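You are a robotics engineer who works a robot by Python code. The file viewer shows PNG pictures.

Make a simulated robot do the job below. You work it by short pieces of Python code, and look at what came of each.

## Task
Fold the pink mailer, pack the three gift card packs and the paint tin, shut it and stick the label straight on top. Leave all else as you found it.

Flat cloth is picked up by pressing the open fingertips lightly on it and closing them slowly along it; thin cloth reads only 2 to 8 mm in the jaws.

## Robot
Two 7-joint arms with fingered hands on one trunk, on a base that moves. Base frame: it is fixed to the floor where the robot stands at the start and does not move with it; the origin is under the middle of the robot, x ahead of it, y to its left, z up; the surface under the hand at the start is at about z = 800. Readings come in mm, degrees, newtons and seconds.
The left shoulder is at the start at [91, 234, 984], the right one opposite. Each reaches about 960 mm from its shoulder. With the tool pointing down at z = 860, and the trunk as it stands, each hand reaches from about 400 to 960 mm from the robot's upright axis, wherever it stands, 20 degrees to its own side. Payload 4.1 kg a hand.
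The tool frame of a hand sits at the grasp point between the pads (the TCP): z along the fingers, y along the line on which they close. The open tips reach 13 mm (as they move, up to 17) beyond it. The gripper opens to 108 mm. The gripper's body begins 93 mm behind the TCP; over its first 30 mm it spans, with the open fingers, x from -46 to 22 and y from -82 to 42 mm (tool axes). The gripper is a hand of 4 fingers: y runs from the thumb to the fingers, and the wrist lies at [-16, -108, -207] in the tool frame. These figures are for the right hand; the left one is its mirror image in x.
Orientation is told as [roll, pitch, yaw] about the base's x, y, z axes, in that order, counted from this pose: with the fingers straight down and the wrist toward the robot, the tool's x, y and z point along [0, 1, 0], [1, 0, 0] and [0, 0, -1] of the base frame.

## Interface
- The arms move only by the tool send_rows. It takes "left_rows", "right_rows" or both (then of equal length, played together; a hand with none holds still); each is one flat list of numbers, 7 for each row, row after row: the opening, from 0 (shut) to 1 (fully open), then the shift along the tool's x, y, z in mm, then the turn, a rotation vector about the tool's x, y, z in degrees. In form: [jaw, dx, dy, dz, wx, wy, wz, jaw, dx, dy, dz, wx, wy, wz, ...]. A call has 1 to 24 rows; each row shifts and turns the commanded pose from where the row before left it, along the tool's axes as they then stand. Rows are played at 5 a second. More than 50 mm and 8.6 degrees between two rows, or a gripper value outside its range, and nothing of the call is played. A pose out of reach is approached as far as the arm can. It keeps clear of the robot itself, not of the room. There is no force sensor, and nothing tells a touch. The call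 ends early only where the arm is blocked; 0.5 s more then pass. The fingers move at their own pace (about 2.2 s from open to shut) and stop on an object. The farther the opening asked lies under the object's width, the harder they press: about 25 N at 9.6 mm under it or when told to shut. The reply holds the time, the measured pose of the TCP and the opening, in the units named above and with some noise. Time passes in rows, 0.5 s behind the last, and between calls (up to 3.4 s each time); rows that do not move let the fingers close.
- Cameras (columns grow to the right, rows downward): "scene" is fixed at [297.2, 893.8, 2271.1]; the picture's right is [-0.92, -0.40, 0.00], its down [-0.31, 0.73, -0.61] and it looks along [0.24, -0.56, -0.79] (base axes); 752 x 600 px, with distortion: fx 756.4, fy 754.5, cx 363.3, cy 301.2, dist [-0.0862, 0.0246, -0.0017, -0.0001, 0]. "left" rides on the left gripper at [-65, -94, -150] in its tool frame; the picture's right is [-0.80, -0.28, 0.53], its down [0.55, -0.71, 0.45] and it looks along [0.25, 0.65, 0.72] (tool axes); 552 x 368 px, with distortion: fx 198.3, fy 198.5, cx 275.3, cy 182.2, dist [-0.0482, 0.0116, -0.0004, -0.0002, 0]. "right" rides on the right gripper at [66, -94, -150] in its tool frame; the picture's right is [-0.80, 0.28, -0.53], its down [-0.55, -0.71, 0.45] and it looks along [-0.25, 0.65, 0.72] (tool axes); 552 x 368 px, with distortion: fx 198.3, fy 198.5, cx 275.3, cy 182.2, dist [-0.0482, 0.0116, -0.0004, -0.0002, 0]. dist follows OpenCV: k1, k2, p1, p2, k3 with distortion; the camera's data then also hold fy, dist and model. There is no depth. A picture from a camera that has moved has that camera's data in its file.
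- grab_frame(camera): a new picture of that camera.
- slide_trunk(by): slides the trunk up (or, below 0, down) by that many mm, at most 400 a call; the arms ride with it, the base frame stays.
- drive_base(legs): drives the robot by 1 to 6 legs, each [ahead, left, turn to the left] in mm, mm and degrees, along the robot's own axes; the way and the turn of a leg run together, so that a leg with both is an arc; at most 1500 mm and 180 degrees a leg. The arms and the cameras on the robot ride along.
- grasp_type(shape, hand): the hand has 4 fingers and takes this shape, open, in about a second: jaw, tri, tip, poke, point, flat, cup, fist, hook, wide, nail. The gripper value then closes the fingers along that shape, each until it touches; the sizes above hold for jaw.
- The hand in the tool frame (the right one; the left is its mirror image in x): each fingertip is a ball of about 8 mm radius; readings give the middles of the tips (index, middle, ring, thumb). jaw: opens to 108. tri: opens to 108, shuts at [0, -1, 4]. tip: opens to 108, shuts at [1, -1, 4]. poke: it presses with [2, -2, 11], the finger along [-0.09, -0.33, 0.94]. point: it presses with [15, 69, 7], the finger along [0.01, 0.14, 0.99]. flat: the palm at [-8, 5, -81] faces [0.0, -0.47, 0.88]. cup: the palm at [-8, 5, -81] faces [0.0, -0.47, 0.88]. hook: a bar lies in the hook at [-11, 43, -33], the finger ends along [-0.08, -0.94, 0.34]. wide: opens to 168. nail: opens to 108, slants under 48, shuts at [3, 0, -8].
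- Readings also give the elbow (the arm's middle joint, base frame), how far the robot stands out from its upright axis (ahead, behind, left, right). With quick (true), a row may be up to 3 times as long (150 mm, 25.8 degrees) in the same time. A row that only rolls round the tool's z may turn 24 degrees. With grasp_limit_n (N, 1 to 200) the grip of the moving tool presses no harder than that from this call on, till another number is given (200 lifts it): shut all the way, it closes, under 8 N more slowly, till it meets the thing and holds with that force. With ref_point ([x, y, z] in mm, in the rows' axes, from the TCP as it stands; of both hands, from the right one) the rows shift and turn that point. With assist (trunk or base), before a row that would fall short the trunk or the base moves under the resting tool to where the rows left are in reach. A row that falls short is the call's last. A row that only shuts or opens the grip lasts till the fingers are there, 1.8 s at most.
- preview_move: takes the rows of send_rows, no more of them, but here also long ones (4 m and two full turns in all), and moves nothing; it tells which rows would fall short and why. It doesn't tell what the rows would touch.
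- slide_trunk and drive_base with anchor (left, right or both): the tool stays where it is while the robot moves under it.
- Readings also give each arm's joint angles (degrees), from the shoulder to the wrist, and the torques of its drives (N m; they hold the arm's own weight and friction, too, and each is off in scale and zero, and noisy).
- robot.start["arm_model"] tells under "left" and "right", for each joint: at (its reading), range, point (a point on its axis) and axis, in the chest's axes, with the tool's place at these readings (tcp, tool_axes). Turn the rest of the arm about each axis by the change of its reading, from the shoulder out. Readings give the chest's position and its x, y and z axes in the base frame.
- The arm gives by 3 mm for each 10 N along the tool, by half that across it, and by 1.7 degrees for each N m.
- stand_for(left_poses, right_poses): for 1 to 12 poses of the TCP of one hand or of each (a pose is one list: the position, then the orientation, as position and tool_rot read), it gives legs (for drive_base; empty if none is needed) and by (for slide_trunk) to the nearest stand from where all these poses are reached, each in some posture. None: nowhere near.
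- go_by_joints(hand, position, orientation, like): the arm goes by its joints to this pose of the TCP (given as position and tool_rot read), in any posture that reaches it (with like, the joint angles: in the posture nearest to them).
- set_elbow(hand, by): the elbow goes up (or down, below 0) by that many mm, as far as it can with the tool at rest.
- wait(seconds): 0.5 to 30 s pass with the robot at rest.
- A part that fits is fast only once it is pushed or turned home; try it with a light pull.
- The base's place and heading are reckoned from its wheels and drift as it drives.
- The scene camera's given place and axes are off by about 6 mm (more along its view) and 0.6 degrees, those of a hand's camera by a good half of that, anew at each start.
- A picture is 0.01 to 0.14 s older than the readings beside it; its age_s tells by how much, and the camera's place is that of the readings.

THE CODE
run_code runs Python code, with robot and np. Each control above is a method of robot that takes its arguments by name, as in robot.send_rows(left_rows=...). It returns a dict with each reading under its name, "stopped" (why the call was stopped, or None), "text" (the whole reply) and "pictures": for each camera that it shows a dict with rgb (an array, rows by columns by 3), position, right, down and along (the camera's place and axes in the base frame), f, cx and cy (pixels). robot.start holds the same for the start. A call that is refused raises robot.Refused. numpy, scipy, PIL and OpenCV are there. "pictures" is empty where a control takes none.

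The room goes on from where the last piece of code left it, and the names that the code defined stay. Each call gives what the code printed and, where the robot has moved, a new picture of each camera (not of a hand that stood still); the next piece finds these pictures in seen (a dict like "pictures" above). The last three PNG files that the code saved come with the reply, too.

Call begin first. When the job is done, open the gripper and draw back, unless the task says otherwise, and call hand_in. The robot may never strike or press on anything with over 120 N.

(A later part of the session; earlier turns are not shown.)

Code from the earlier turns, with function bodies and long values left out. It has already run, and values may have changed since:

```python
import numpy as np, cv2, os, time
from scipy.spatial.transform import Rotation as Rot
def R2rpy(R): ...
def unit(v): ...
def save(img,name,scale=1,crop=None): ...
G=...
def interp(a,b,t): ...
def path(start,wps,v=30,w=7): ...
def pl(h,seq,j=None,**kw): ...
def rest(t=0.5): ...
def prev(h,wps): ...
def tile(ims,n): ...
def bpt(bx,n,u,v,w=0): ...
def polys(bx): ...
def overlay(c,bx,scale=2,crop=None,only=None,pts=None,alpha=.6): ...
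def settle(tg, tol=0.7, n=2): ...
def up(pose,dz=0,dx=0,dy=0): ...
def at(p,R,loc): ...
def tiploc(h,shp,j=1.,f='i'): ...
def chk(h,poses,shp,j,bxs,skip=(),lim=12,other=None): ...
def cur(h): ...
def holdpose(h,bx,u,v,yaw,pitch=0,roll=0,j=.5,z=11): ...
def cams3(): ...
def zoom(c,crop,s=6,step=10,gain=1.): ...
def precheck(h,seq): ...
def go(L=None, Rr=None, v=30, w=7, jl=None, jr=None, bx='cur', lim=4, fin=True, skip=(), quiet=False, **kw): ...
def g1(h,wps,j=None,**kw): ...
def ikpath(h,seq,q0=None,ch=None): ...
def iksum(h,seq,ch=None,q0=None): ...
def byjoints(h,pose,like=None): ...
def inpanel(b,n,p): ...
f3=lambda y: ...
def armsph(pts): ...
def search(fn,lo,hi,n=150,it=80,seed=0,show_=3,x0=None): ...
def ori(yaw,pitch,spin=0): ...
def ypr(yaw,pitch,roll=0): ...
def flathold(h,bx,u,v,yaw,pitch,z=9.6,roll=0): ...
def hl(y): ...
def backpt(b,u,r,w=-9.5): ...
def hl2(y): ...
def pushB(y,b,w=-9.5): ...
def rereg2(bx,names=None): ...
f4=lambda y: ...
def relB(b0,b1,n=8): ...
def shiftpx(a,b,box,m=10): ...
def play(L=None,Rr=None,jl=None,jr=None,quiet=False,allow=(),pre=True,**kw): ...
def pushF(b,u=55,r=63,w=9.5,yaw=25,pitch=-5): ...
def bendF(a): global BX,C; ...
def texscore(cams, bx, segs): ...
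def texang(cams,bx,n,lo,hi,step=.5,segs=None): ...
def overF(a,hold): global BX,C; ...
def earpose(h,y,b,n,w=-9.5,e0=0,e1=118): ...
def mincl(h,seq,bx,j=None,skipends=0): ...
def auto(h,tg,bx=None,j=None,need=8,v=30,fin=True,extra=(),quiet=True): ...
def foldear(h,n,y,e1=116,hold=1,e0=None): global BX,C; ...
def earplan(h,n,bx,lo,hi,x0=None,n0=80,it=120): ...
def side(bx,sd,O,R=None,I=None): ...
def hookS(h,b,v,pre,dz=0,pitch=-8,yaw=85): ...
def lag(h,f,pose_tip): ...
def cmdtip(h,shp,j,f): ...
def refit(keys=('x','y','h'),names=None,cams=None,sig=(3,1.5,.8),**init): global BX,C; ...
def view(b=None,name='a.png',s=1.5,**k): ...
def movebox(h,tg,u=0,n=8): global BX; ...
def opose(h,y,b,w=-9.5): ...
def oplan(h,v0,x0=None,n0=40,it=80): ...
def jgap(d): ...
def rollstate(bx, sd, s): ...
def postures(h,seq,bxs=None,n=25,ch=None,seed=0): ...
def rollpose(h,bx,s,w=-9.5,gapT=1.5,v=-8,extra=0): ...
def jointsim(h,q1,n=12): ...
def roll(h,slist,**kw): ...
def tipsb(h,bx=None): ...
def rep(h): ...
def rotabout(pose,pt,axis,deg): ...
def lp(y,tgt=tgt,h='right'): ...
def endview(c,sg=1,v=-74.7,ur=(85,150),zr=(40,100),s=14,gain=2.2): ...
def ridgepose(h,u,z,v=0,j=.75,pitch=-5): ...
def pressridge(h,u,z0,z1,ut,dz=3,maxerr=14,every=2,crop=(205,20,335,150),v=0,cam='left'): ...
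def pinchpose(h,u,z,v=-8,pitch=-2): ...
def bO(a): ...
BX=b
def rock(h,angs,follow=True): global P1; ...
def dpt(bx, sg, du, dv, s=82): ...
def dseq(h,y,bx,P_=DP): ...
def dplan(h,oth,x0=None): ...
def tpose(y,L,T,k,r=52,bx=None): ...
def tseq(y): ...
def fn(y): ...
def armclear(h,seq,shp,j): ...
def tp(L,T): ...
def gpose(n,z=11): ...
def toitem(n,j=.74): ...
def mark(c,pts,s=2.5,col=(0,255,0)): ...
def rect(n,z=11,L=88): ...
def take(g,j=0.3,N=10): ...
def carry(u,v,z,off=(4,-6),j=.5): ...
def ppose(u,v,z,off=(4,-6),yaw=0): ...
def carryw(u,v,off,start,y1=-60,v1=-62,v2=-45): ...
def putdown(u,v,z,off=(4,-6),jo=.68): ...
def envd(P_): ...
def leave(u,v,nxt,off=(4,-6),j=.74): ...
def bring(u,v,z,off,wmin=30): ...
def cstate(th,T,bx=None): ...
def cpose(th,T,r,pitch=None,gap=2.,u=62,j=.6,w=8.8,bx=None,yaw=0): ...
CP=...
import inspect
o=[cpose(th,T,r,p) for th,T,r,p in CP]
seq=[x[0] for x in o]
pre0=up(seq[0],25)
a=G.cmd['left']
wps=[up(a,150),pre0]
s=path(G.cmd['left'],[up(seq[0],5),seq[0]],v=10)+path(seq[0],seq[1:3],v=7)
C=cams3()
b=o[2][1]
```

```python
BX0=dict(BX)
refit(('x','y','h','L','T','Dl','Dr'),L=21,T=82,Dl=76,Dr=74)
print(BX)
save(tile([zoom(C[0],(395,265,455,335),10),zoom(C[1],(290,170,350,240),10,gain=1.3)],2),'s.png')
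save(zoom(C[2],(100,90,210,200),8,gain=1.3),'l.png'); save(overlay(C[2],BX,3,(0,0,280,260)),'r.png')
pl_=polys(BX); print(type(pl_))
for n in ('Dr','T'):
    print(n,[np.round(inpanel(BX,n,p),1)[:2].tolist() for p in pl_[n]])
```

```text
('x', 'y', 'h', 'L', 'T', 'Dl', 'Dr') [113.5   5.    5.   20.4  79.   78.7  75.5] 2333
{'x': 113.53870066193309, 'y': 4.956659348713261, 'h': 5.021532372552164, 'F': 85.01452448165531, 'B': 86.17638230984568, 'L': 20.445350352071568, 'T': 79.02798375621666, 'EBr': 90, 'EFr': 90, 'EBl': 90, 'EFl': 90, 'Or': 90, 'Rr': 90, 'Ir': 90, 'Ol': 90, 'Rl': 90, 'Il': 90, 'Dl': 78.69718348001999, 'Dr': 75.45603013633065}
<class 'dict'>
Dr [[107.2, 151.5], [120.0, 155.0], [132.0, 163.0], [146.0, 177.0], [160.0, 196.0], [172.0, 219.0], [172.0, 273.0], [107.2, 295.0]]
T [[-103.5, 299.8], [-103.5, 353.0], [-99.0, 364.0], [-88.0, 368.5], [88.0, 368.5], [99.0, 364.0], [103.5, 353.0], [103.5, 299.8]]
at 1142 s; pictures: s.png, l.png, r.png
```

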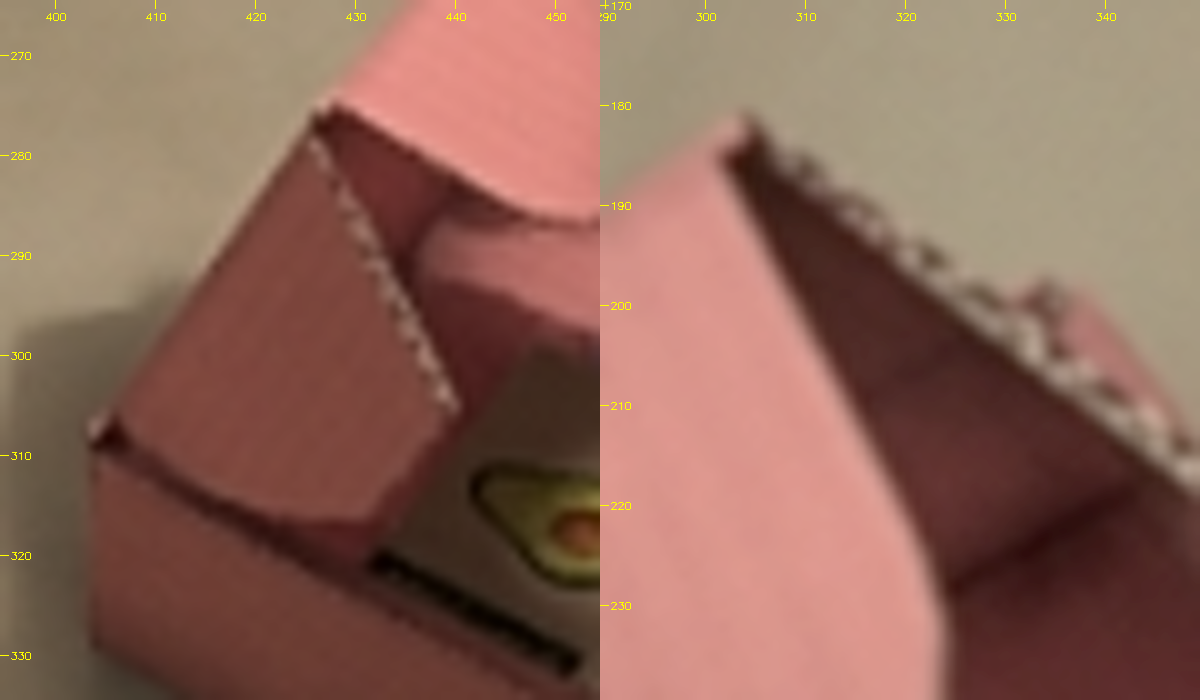

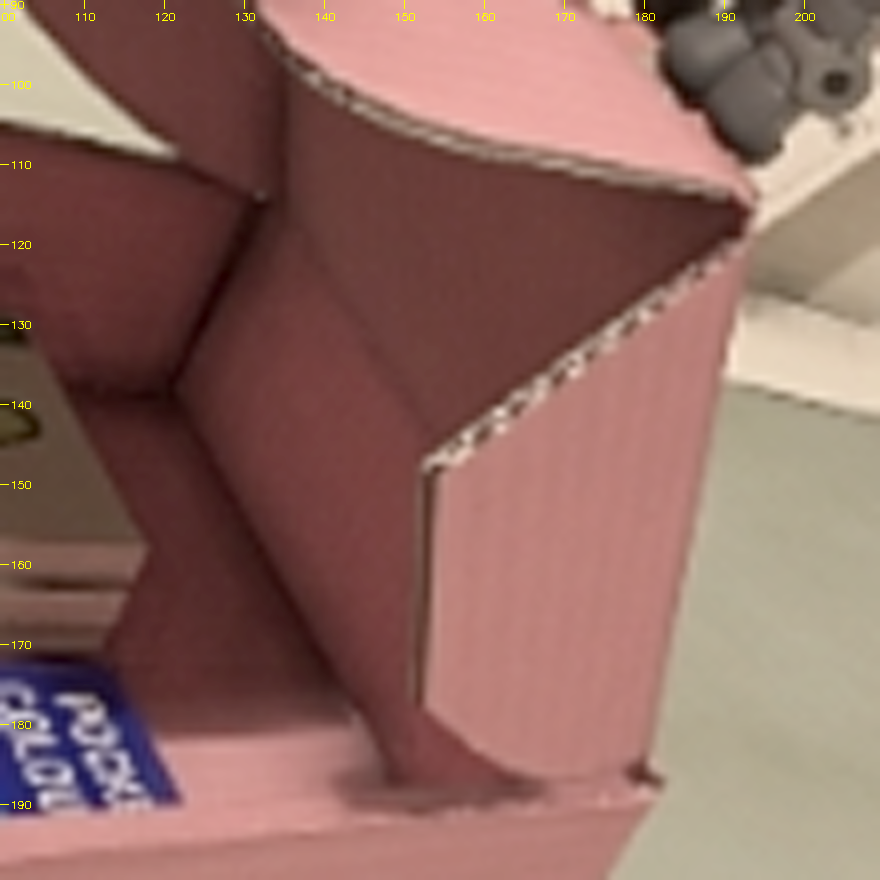

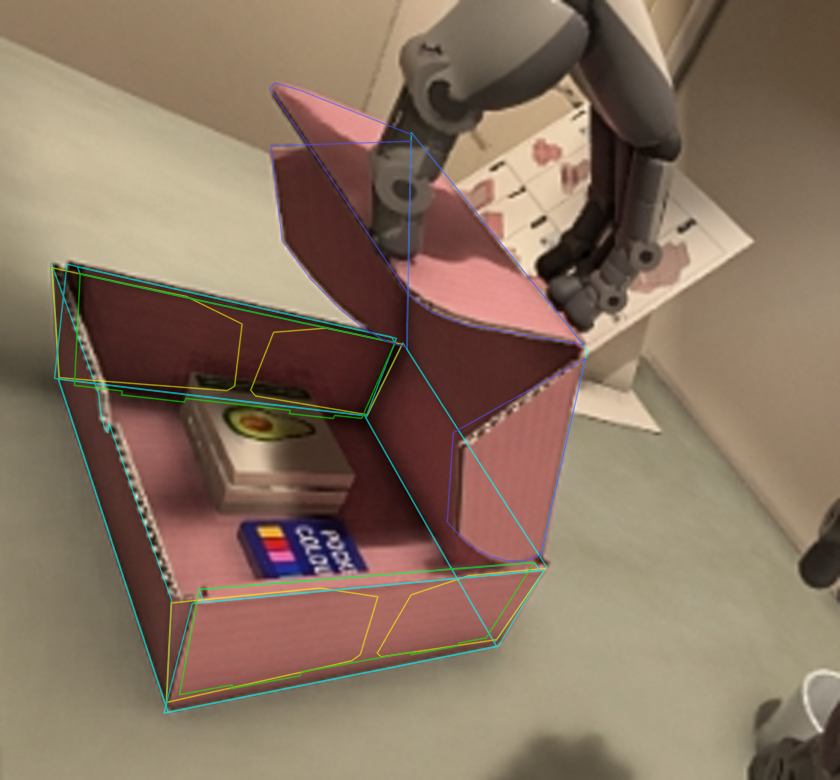

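```python
for n in ('Or','Rr','Ir'):
    print(n,[ (round(float(inpanel(BX,'base',p)[0]),1),round(float(p[2]),1)) for p in pl_[n]][:4])
def dpush(b,h='right',d=100,s=48,w=-9.4,pitch=-38,yaw=80,j=.5,f='m'):
    sg=1 if h=='right' else -1
    pt=bpt(b,'Dr' if sg>0 else 'Dl',sg*(107.2+s),149.6+d,w)
    return at(pt,ypr(b['h']+sg*yaw,pitch),tiploc(h,'jaw',j,f))
for pitch in (-30,-45,-55):
  for yaw in (70,90):
    sq=[dpush(dict(BX,Dr=D,L=L_),pitch=pitch,yaw=yaw) for D,L_ in ((74,20.4),(84,20.4),(93,20.4),(93,30),(93,40))]
    bs=[dict(BX,Dr=D,L=L_) for D,L_ in ((74,20.4),(84,20.4),(93,20.4),(93,30),(93,40))]
    print(pitch,yaw,chk('right',sq,'jaw',.5,bs,lim=25,other=cur('left')),iksum('right',path(G.cmd['right'],sq)),armclear('right',sq,'jaw',.5))
    print('   tips w',[round(float(inpanel(bs[2],'Dr',sq[2][0]+sq[2][1]@tiploc('right','jaw',.5,f))[2]),1) for f in 'imr'])
```

```text
Or [(118.4, 0.8), (118.4, 74.4), (118.4, 74.4), (118.4, 0.8)]
Rr [(118.4, 74.4), (111.6, 74.4), (111.6, 74.4), (118.4, 74.4)]
Ir [(111.6, 74.4), (111.6, 2.7), (111.6, 2.7), (111.6, -0.3)]
-30 70 {'Dr': (-8.2, 'iT', 0), 'T': (7.2, 'm', 2), 'L': (13.2, 'm', 4), 'hand': (46.4, 'i-tT', 2)} ('ikerr 0 margin 35', [46, 99, -59, 109, -24, 23, 112], [42, 81, -61, 108, -23, 34, 89]) [59, 54, 46, 48, 54]
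   tips w [-5.0, -9.4, -17.3]
-30 90 {'Dr': (-3.1, 'iT', 0), 'T': (7.6, 'm', 2), 'L': (11.6, 'r', 4), 'hand': (47.0, 'r-iT', 2)} ('ikerr 0 margin 37', [46, 99, -58, 107, -24, 26, 111], [50, 72, -64, 92, -25, 61, 83]) [58, 52, 47, 48, 55]
   tips w [-11.6, -9.4, -11.6]
-45 70 {'Dr': (-8.1, 'iT', 0), 'T': (19.5, 'm', 2), 'hand': (55.7, 'i-tT', 2)} ('ikerr 0 margin 34', [39, 98, -53, 110, -18, 22, 106], [25, 73, -47, 106, -12, 38, 74]) [68, 62, 56, 59, 66]
   tips w [-4.9, -9.4, -18.0]
-45 90 {'Dr': (-3.3, 'iT', 0), 'L': (19.2, 'r', 4), 'T': (20.8, 'm', 2), 'hand': (56.2, 'r-iT', 2)} ('ikerr 0 margin 36', [42, 99, -55, 108, -20, 24, 109], [40, 67, -58, 88, -15, 65, 74]) [65, 61, 56, 61, 67]
   tips w [-11.5, -9.4, -12.3]
-55 70 {'Dr': (-8.0, 'iT', 0), 'Or': (22.4, 'tT', 4), 'Rr': (22.9, 'tT', 4), 'hand': (59.6, 'i-tT', 2)} ('ikerr 0 margin 33', [37, 99, -51, 110, -16, 21, 104], [19, 66, -41, 103, -8, 43, 66]) [71, 65, 60, 66, 74]
   tips w [-4.8, -9.4, -18.3]
-55 90 {'Dr': (-3.4, 'iT', 0), 'label': (4.0, 'body', 4), 'printer': (11.3, 'body', 4), 'L': (22.2, 'r', 4)} ('ikerr 0 margin 36', [40, 99, -53, 108, -18, 24, 106], [36, 63, -55, 85, -9, 69, 69]) [69, 65, 60, 68, 76]
   tips w [-11.3, -9.4, -12.6]
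at 1142 s; pictures: none, as the robot has not moved
```

```python
s=path(G.cmd['left'],[seq[1],seq[0],up(seq[0],40)],v=10)
pl('left',s); rest(.5)
refit(('x','y','h','L','T','Dl','Dr'),L=8,T=63,Dl=76,Dr=74)
save(overlay(C[0],BX,3,(350,190,560,380)),'s.png')
save(overlay(C[1],BX,2),'l.png'); save(overlay(C[2],BX,3,(0,0,280,260)),'r.png')
```

```text
L p [186.6 -57.6 300.1] rpy [0.  0.1 5.3] w 65.7 jaw err [-0.9 -3.1  0.4] [-0.   0.1  0.3] q [ 134   25 -107   96   95  -62  101]
('x', 'y', 'h', 'L', 'T', 'Dl', 'Dr') [114.6   6.1   5.    4.8  59.9  74.8  80.3] 2638
at 1145 s; pictures: scene, left, s.png, l.png, r.png
```

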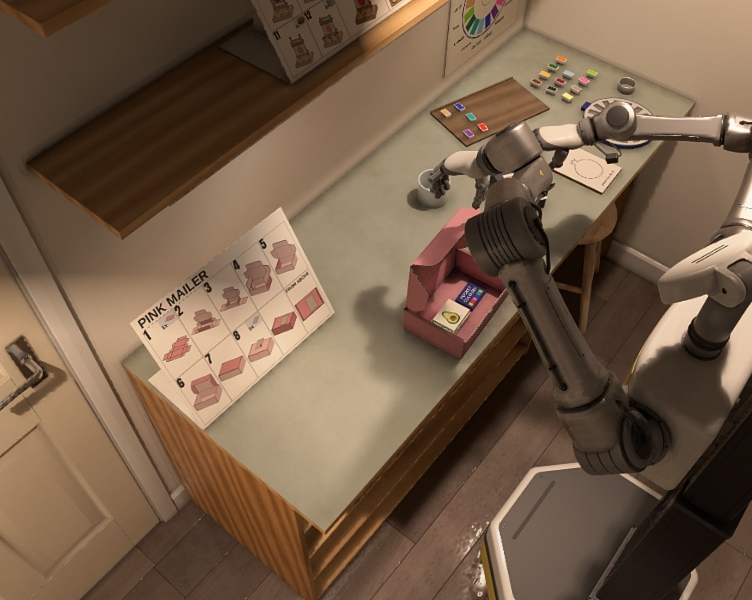

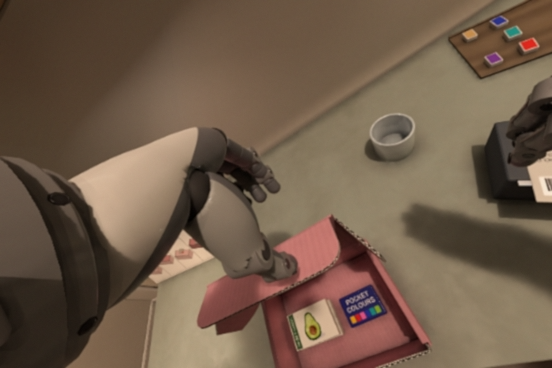

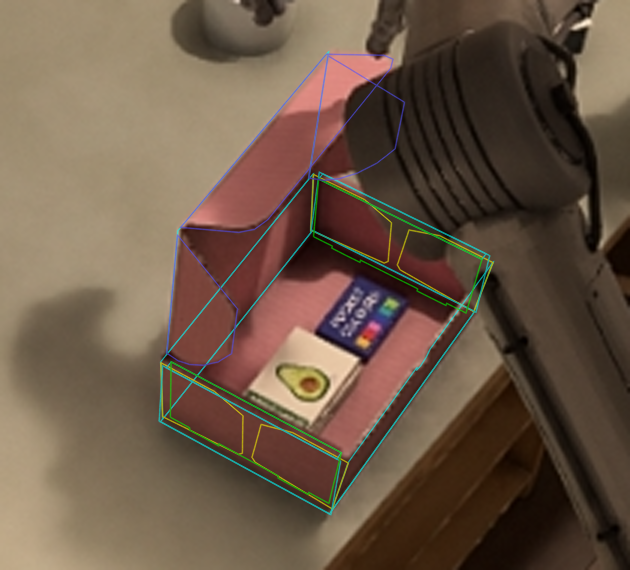

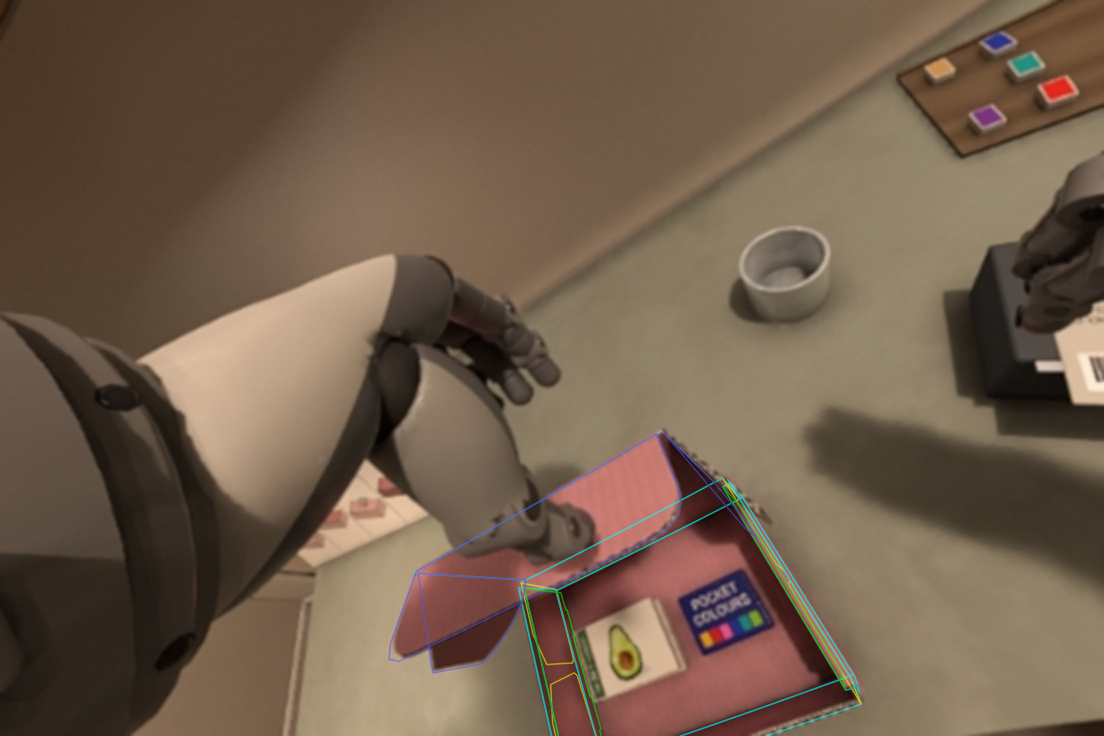

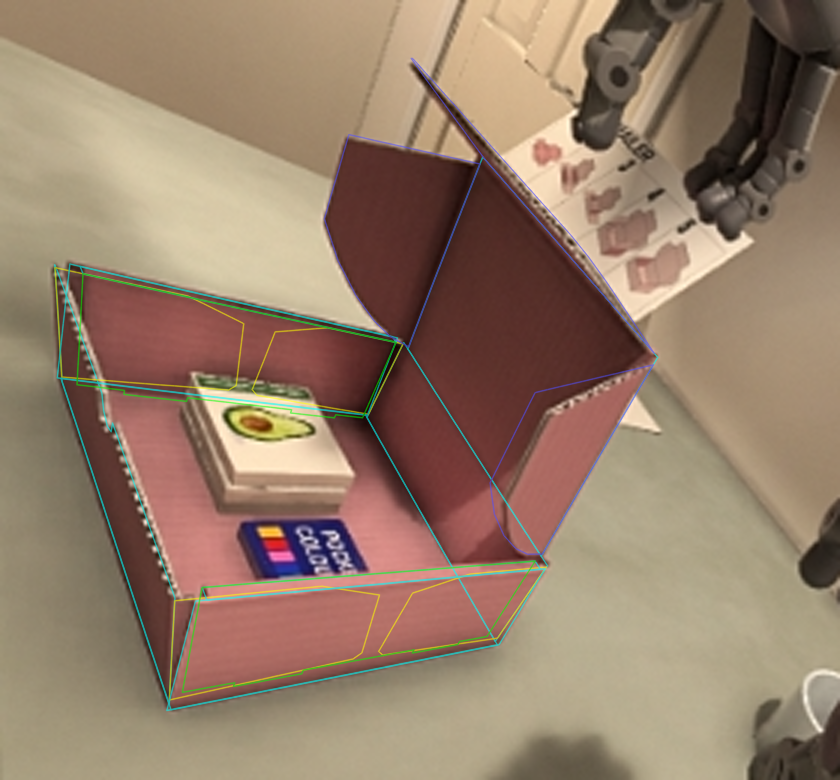

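```python
BX=dict(BX,x=113.8,y=5.1,h=5.03,L=5.5,T=60.5,Dl=75,Dr=72)
def st2(th,T,D): return dict(BX,L=180-BX['B']-th,T=T,Dl=D,Dr=D)
def lpose(b,rho,r=50,gap=0,pitch=-33,j=1.,wD=-9.2,yaw=-90):
    uax=unit(bpt(b,'base',10,0)-bpt(b,'base',0,0))
    R=Rot.from_rotvec(uax*np.radians(rho)).as_matrix()@ypr(b['h']+yaw,pitch)
    po=at(bpt(b,'T',0,299.8+r,-9.2),R,tiploc('left','jaw',j,'i'))
    nT=unit(bpt(b,'T',0,330,-10)-bpt(b,'T',0,330,0))
    g=min(-inpanel(b,'T',po[0]+R@tiploc('left','jaw',j,f))[2]-9.2 for f in 'imr')
    p=po[0]+nT*(gap-g)
    for k in range(4):
        w=inpanel(b,'Dl',p+R@tiploc('left','jaw',j,'t'))[2]; p=p+uax*(wD-w)
    return (p,R)
ST=[(88.3,60.5,75,0),(88.3,60.5,84,0),(88.3,60.5,92,0),(84,64,92,0),(80,67,92,2),(75,70,92,5),(70,72,92,8),(62,74,91,13),(55,75,90,17),(45,76,89,22)]
bs=[st2(*s_[:3]) for s_ in ST]
for yaw,pit in ((-90,-33),(-80,-33),(-90,-28)):
    Ls=[lpose(b,s_[3],gap=g,yaw=yaw,pitch=pit) for b,s_,g in zip(bs,ST,[4,4,2]+[0]*9)]
    Rs=[dpush(b,pitch=-45,yaw=90) for b in bs]
    print(yaw,pit)
    for b,p_ in zip(bs,Ls):
        print('  t',np.round(inpanel(b,'Dl',p_[0]+p_[1]@tiploc('left','jaw',1,'t'))-[-107.2,149.6,0]),[np.round(inpanel(b,'T',p_[0]+p_[1]@tiploc('left','jaw',1,f))-[0,299.8,0]).tolist() for f in 'imr'])
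    print(chk('left',Ls,'jaw',1.,bs,lim=25,other=[('right',r_,'jaw',.5) for r_ in Rs]))
    print(iksum('left',path(G.cmd['left'],Ls)))
print(chk('right',Rs,'jaw',.5,bs,lim=25),iksum('right',path(G.cmd['right'],Rs)))
```

```text
-90 -33
  t [-26. 121.  -9.] [[-20.0, 50.0, -13.0], [-19.0, 33.0, -22.0], [-22.0, 20.0, -33.0]]
  t [-24. 121.  -9.] [[-16.0, 50.0, -13.0], [-15.0, 33.0, -22.0], [-18.0, 20.0, -33.0]]
  t [-24. 119.  -9.] [[-13.0, 50.0, -11.0], [-12.0, 33.0, -20.0], [-15.0, 20.0, -31.0]]
  t [-32. 114.  -9.] [[-13.0, 50.0, -9.0], [-12.0, 32.0, -15.0], [-14.0, 17.0, -24.0]]
  t [-35. 111.  -9.] [[-13.0, 50.0, -9.0], [-12.0, 32.0, -14.0], [-14.0, 16.0, -22.0]]
  t [-39. 109.  -9.] [[-12.0, 50.0, -9.0], [-12.0, 31.0, -12.0], [-14.0, 15.0, -19.0]]
  t [-42. 107.  -9.] [[-12.0, 50.0, -9.0], [-11.0, 31.0, -11.0], [-14.0, 15.0, -16.0]]
  t [-47. 106.  -9.] [[-13.0, 50.0, -9.0], [-12.0, 31.0, -9.0], [-15.0, 14.0, -13.0]]
  t [-50. 107.  -9.] [[-14.0, 50.0, -11.0], [-13.0, 31.0, -9.0], [-15.0, 14.0, -12.0]]
  t [-56. 108.  -9.] [[-15.0, 50.0, -13.0], [-14.0, 31.0, -9.0], [-16.0, 14.0, -10.0]]
{'Dl': (-0.1, 'tT', 0), 'T': (0.4, 'iT', 3), 'L': (8.5, 'rT', 9)}
('ikerr 0 margin 7', [118, 31, -91, 101, 78, -73, 98], [39, 50, -42, 137, 67, -39, -20])
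-80 -33
  t [-45. 121.  -9.] [[-24.0, 50.0, -13.0], [-26.0, 33.0, -22.0], [-32.0, 20.0, -32.0]]
  t [-42. 121.  -9.] [[-17.0, 50.0, -13.0], [-19.0, 33.0, -22.0], [-25.0, 20.0, -32.0]]
  t [-42. 119.  -9.] [[-11.0, 50.0, -11.0], [-14.0, 33.0, -20.0], [-19.0, 20.0, -30.0]]
  t [-49. 116.  -9.] [[-11.0, 50.0, -9.0], [-13.0, 32.0, -15.0], [-19.0, 18.0, -24.0]]
  t [-53. 114.  -9.] [[-11.0, 50.0, -9.0], [-13.0, 32.0, -14.0], [-19.0, 17.0, -21.0]]
  t [-57. 112.  -9.] [[-11.0, 50.0, -9.0], [-13.0, 31.0, -12.0], [-18.0, 16.0, -18.0]]
  t [-60. 111.  -9.] [[-11.0, 50.0, -9.0], [-13.0, 31.0, -11.0], [-18.0, 15.0, -16.0]]
  t [-64. 111.  -9.] [[-12.0, 50.0, -9.0], [-14.0, 31.0, -9.0], [-19.0, 15.0, -13.0]]
  t [-68. 112.  -9.] [[-13.0, 50.0, -11.0], [-15.0, 31.0, -9.0], [-20.0, 15.0, -12.0]]
  t [-73. 115.  -9.] [[-14.0, 50.0, -13.0], [-16.0, 31.0, -9.0], [-22.0, 15.0, -10.0]]
{'Dl': (-0.1, 'tT', 0), 'T': (0.4, 'iT', 3), 'L': (9.2, 'rT', 9), 'Ol': (20.0, 'tT', 9), 'Rl': (20.0, 'tT', 9), 'Il': (20.6, 'tT', 9), 'EFl': (21.8, 'tT', 9)}
('ikerr 0 margin 11', [118, 31, -91, 102, 77, -73, 99], [56, 62, -78, 133, -7, -15, 53])
-90 -28
  t [-26. 130.  -9.] [[-15.0, 50.0, -13.0], [-14.0, 33.0, -21.0], [-16.0, 20.0, -33.0]]
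  t [-24. 130.  -9.] [[-11.0, 50.0, -13.0], [-10.0, 33.0, -21.0], [-12.0, 20.0, -33.0]]
  t [-23. 128.  -9.] [[-8.0, 50.0, -11.0], [-7.0, 33.0, -19.0], [-9.0, 20.0, -31.0]]
  t [-31. 123.  -9.] [[-7.0, 50.0, -9.0], [-7.0, 32.0, -15.0], [-9.0, 17.0, -25.0]]
  t [-34. 121.  -9.] [[-7.0, 50.0, -9.0], [-6.0, 31.0, -13.0], [-9.0, 16.0, -22.0]]
  t [-38. 118.  -9.] [[-7.0, 50.0, -9.0], [-6.0, 31.0, -12.0], [-9.0, 15.0, -19.0]]
  t [-40. 116.  -9.] [[-7.0, 50.0, -9.0], [-6.0, 31.0, -11.0], [-8.0, 15.0, -16.0]]
  t [-44. 115.  -9.] [[-8.0, 50.0, -10.0], [-7.0, 31.0, -9.0], [-9.0, 14.0, -13.0]]
  t [-48. 115.  -9.] [[-9.0, 50.0, -11.0], [-8.0, 31.0, -9.0], [-10.0, 14.0, -12.0]]
  t [-53. 117.  -9.] [[-9.0, 50.0, -13.0], [-9.0, 31.0, -9.0], [-11.0, 14.0, -10.0]]
{'Dl': (-0.1, 'tT', 0), 'T': (0.4, 'iT', 3), 'L': (8.6, 'rT', 9)}
('ikerr 0 margin 6', [118, 31, -91, 101, 78, -73, 98], [45, 52, -48, 138, 60, -40, -10])
{'Dr': (-2.9, 'iT', 0), 'L': (20.4, 'r', 9), 'T': (23.2, 'm', 6)} ('ikerr 0 margin 37', [43, 99, -55, 107, -21, 25, 109], [40, 68, -59, 88, -14, 65, 71])
at 1145 s; pictures: none, as the robot has not moved
```

```python
ST=[(88.3,60.5,75,-10),(88.3,60.5,84,-10),(88.3,60.5,92,-10),(84,64,92,-6),(80,67,92,-2),(75,70,92,3),(70,72,92,8),(62,74,91,15),(55,75,90,20),(45,76,89,26)]
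bs=[st2(*s_[:3]) for s_ in ST]
Ls=[lpose(b,s_[3],gap=g,yaw=-88,pitch=-33) for b,s_,g in zip(bs,ST,[5,4,2]+[0]*9)]
Rs=[dpush(b,pitch=-45,yaw=90,w=-11) for b in bs]
print([np.round(inpanel(b,'Dl',p_[0]+p_[1]@tiploc('left','jaw',1,'t'))-[-107.2,149.6,0]).tolist() for b,p_ in zip(bs,Ls)])
print(chk('left',Ls,'jaw',1.,bs,lim=25,other=[('right',r_,'jaw',.5) for r_ in Rs]))
Lp=up(Ls[0],8,dy=12); Rp=up(Rs[0],0,dy=-12)
a=G.cmd['left']; mid=up(Lp,70,dy=30)
print(prev('left',[mid,Lp]+Ls))
g1('left',[up(a,20),mid,Lp],j=1.)
auto('right',Rp,j=.5)
rep('left');rep('right'); print(np.round(G.last['left_joint angles']),prev('left',Ls),prev('right',Rs))
C=cams3()
save(overlay(C[0],BX,3,(350,150,560,380)),'s.png')
save(overlay(C[1],BX,2),'l.png'); save(overlay(C[2],BX,2),'r.png')
```

```text
[[-41.0, 121.0, -9.0], [-39.0, 120.0, -9.0], [-39.0, 118.0, -9.0], [-42.0, 114.0, -9.0], [-44.0, 112.0, -9.0], [-45.0, 110.0, -9.0], [-46.0, 108.0, -9.0], [-48.0, 107.0, -9.0], [-51.0, 106.0, -9.0], [-55.0, 108.0, -9.0]]
{'Dl': (-0.1, 'tT', 0), 'T': (0.4, 'iT', 3), 'L': (9.2, 'rT', 9)}
every row is in reach
L p [149.9  97.4 237.8] rpy [-11.8 -31.8 -76.3] w 105.8 jaw err [0. 0. 0.] [0. 0. 0.] q [ 108   61 -122  106   37   34   65]
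j 1.00 w 105.8 err [ 0.1  0.  -0.5] [-0.   0.   0.1] tips u,z [(-34.8, 266.8), (-36.3, 262.9), (-37.2, 264.0), (-139.7, 201.2)]
j 0.50 w 52.8 err [0. 0. 0.] [0. 0. 0.] tips u,z [(142.8, 170.5), (142.6, 170.7), (145.1, 173.5), (192.4, 122.6)]
[ 108.   61. -122.  106.   37.   34.   65.] every row is in reach every row is in reach
at 1154 s; pictures: scene, right, left, s.png, l.png, r.png
```

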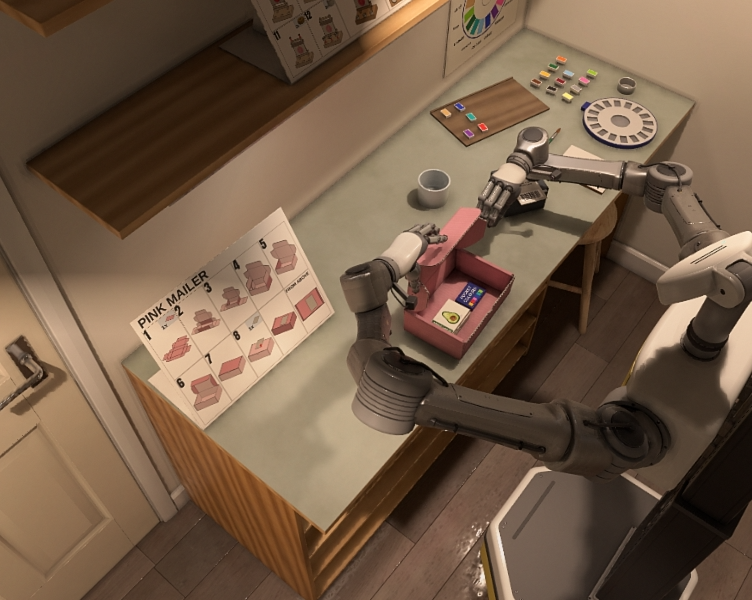

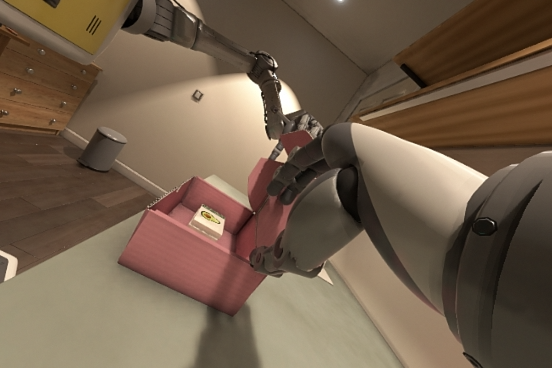

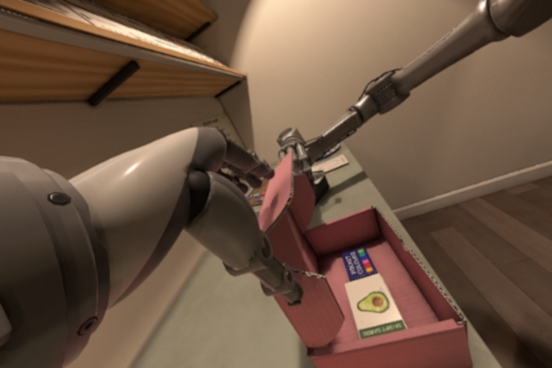

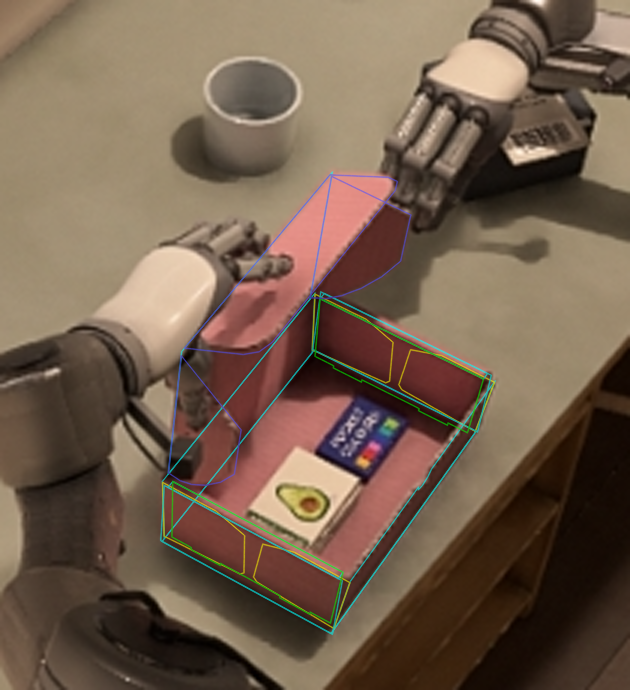

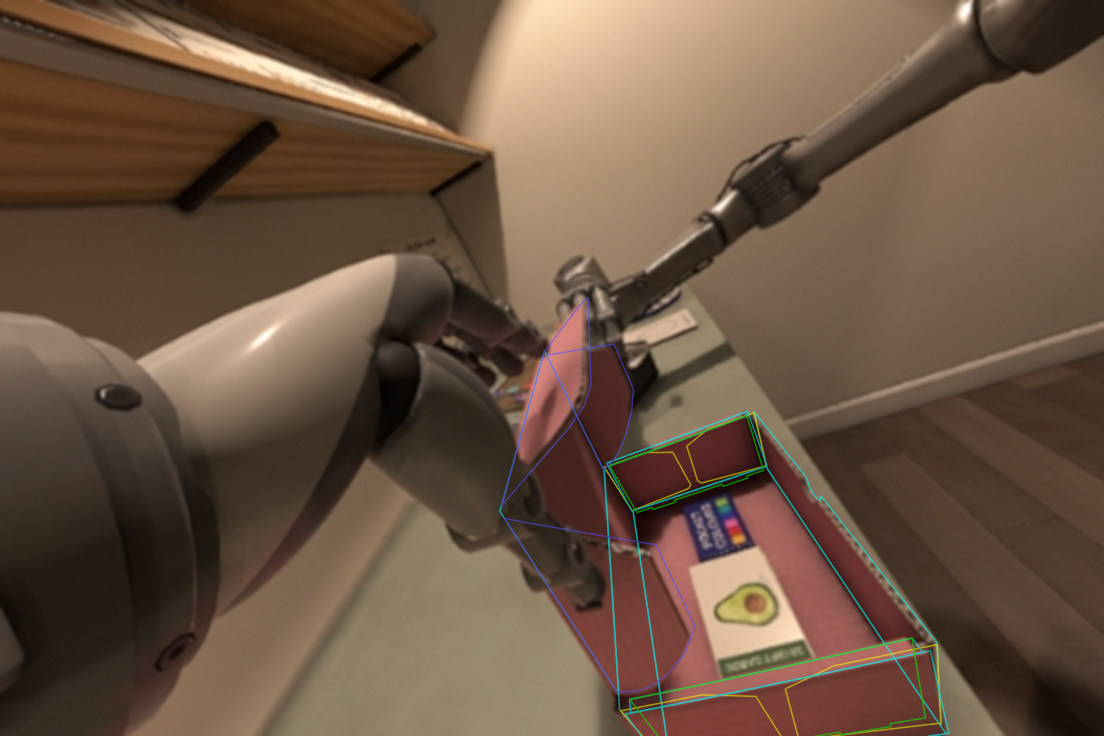

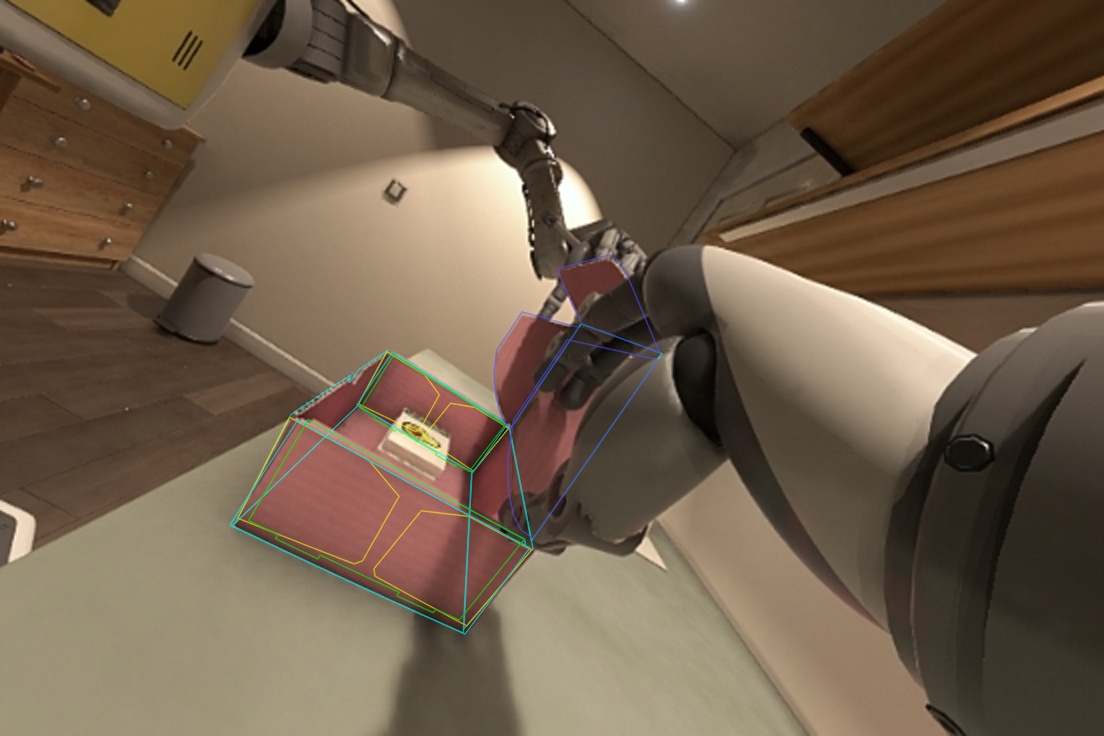

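```python
def both(i0,i1,n=2):
    L_=[];R_=[]; a=G.cmd['left']; b=G.cmd['right']
    for i in range(i0,i1+1):
        for t in np.linspace(0,1,n+1)[1:]:
            L_.append(interp(a,Ls[i],t)); R_.append(interp(b,Rs[i],t))
        a,b=Ls[i],Rs[i]
    play(L_,R_); rest(.5); rep('left'); rep('right')
def look3(b):
    global C
    C=cams3()
    save(tile([overlay(C[0],b,3,(350,170,560,380)),cv2.resize(C[0]['rgb'][170:380,350:560],None,fx=3,fy=3,interpolation=cv2.INTER_CUBIC)],2),'s.png')
    save(tile([overlay(C[1],b,2.5,(200,100,520,368)),cv2.resize(C[1]['rgb'][100:368,200:520],None,fx=2.5,fy=2.5,interpolation=cv2.INTER_CUBIC)],2),'l.png')
    save(tile([overlay(C[2],b,2.5,(60,80,380,348)),cv2.resize(C[2]['rgb'][80:348,60:380],None,fx=2.5,fy=2.5,interpolation=cv2.INTER_CUBIC)],2),'r.png')
both(0,4); look3(bs[4])
```

```text
L p [122.3  70.9 212.5] rpy [ -2.1 -32.7 -81.8] w 105.7 jaw err [-0.6 -0.4  1.4] [ 0.2 -0.2  0. ] q [ 100   62 -112  116   38   20   53]
R p [ 132.8 -138.9  140.9] rpy [ -0.7 -45.   95.5] w 54.2 jaw err [ 0.1 -0.6 -0.3] [ 0.  -0.5 -0. ] q [ 42  63 -49  82 -21  70  82]
j 1.00 w 105.3 err [-0.7 -0.4  1.4] [ 0.2 -0.1 -0. ] tips u,z [(-10.4, 242.1), (-12.3, 240.3), (-13.0, 243.9), (-115.6, 176.6)]
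j 0.50 w 54.3 err [ 0.  -0.7 -0.3] [ 0.  -0.5 -0. ] tips u,z [(118.3, 161.4), (117.9, 162.6), (120.5, 164.8), (167.8, 113.5)]
at 1156 s; pictures: scene, right, left, s.png, l.png, r.png
```

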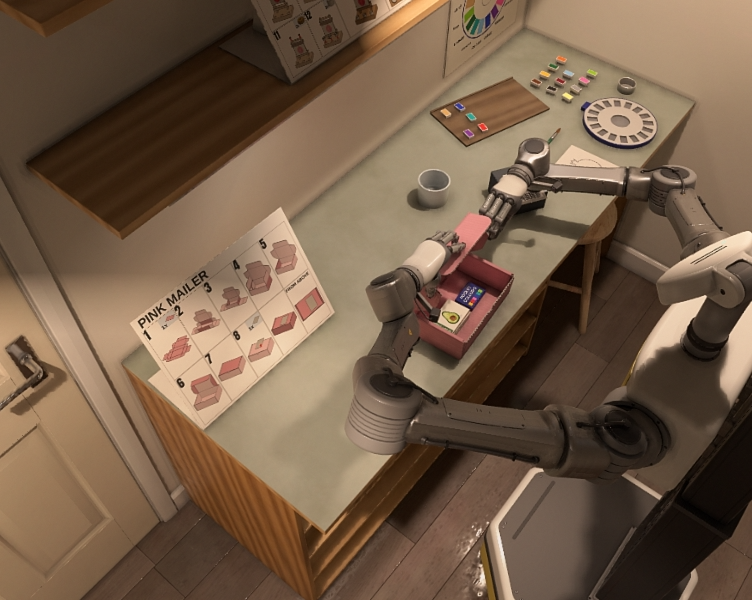

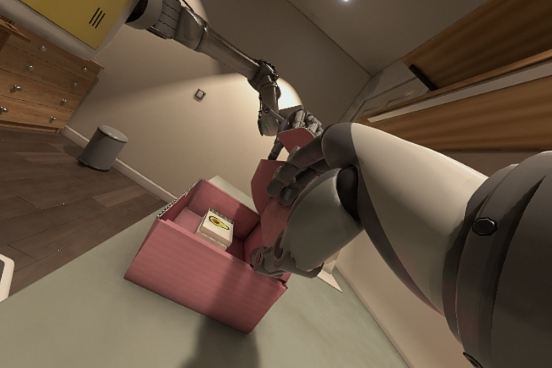

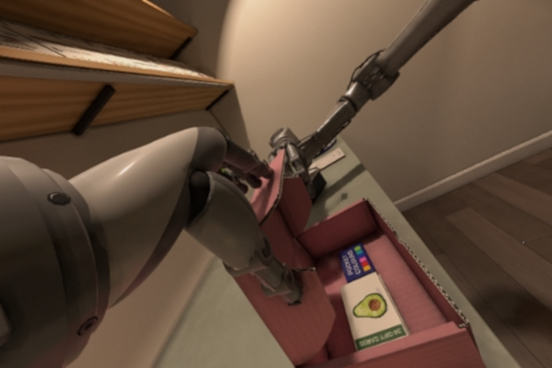

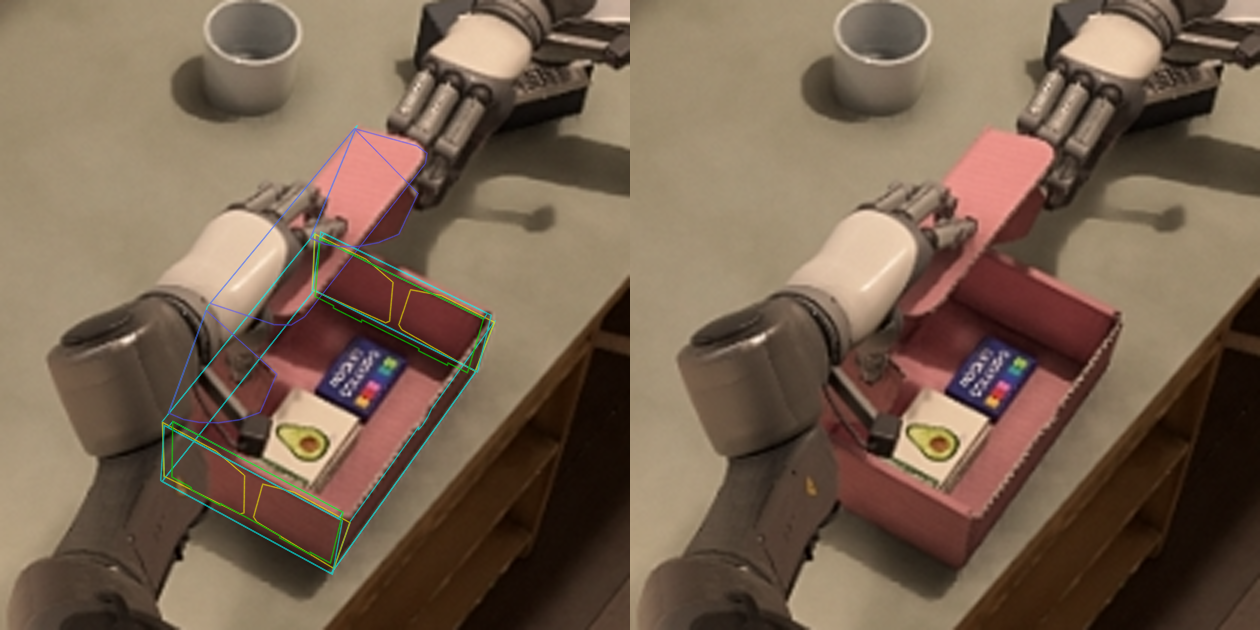

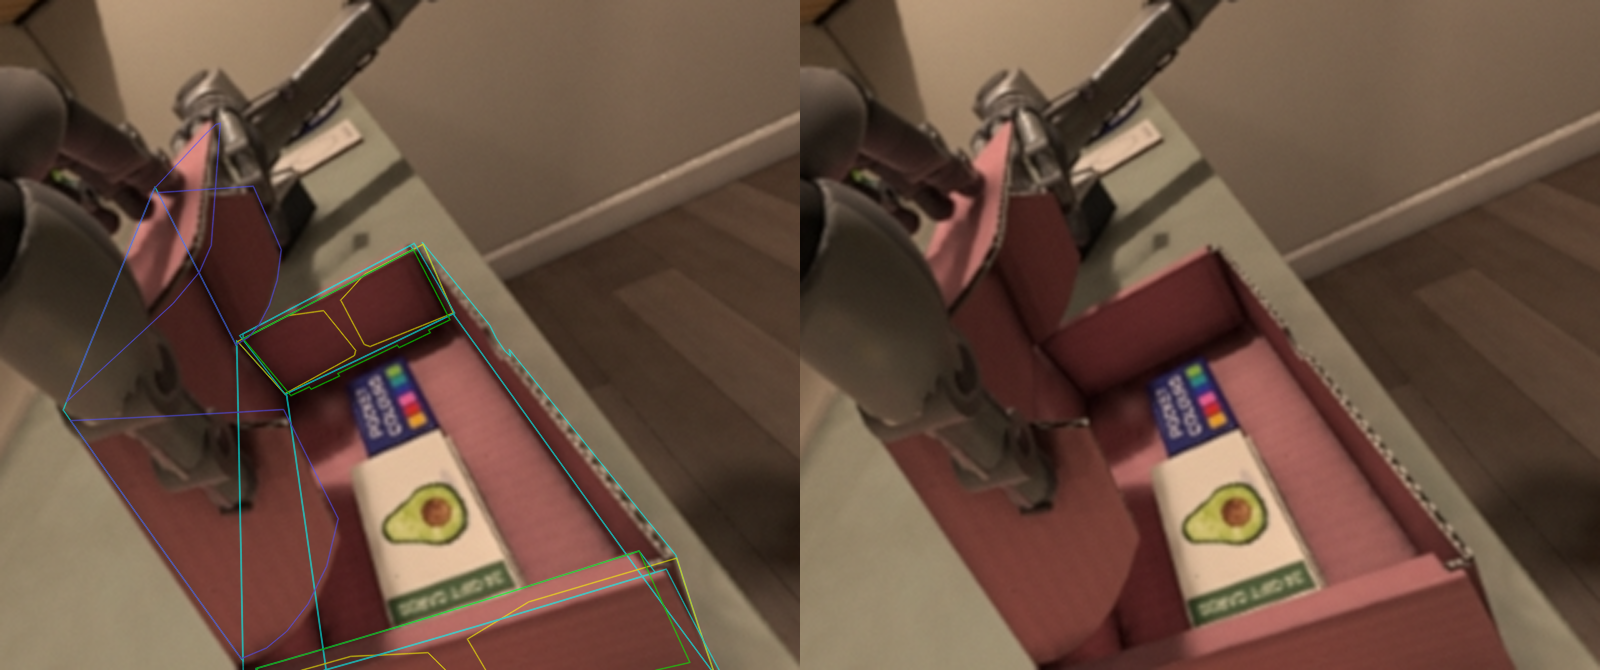

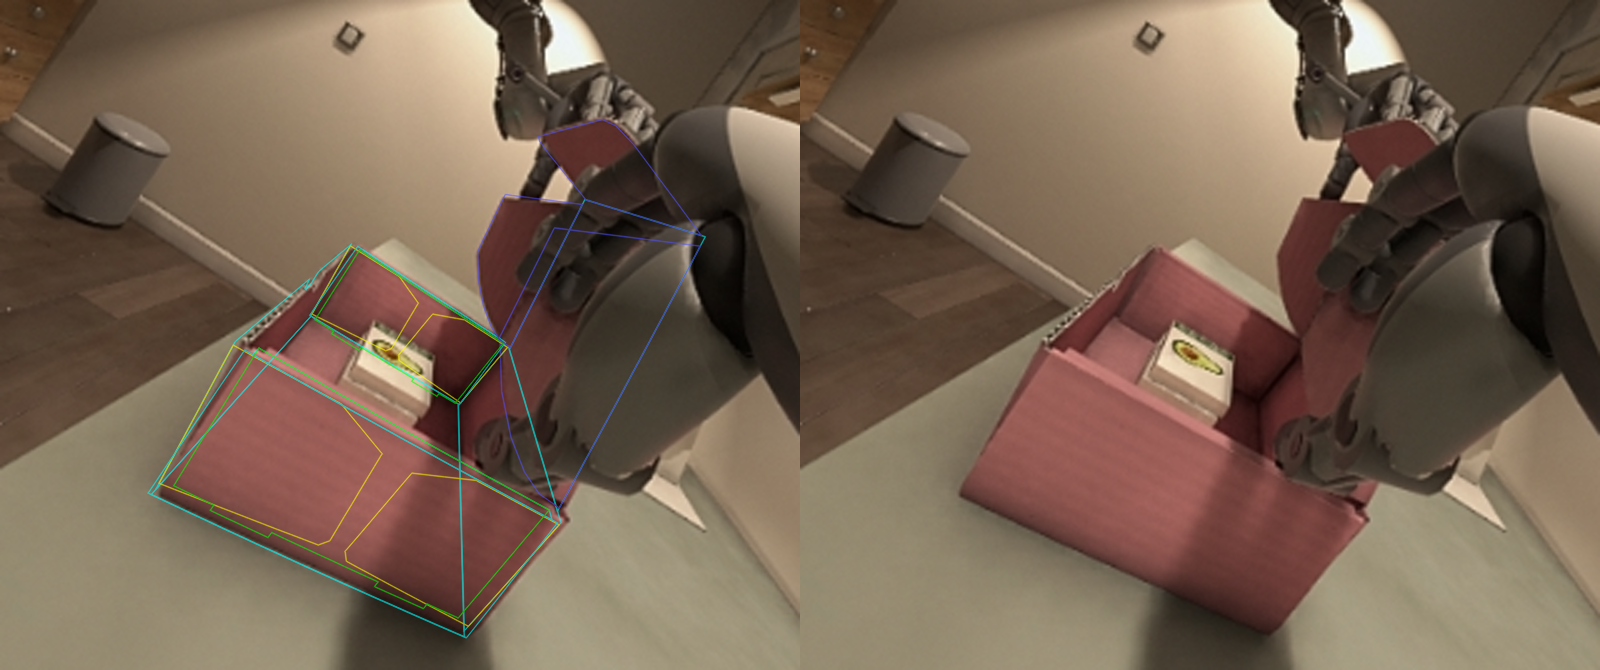

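```python
both(5,7); look3(bs[7])
```

```text
L p [ 84.3  69.9 178.4] rpy [ 17.9 -32.3 -92.9] w 102.8 jaw err [1.2 1.3 1. ] [-0.1 -0.1 -0.2] q [ 77  66 -89 128  30   0  35]
R p [ 108.3 -142.3  117.9] rpy [ -0.7 -45.   95.5] w 53.2 jaw err [-0.1 -1.1  1.2] [ 0.  -0.5 -0. ] q [ 37  64 -48  86 -21  68  80]
j 1.00 w 101.5 err [1.5 1.4 1. ] [-0.2 -0.1 -0.2] tips u,z [(-18.7, 199.6), (-14.8, 209.1), (-15.5, 217.6), (-114.9, 146.6)]
j 0.50 w 54.3 err [-0.1 -1.   1.4] [ 0.  -0.5 -0. ] tips u,z [(119.4, 138.6), (119.0, 138.0), (121.7, 142.0), (168.9, 90.7)]
at 1159 s; pictures: scene, right, left, s.png, l.png, r.png
```

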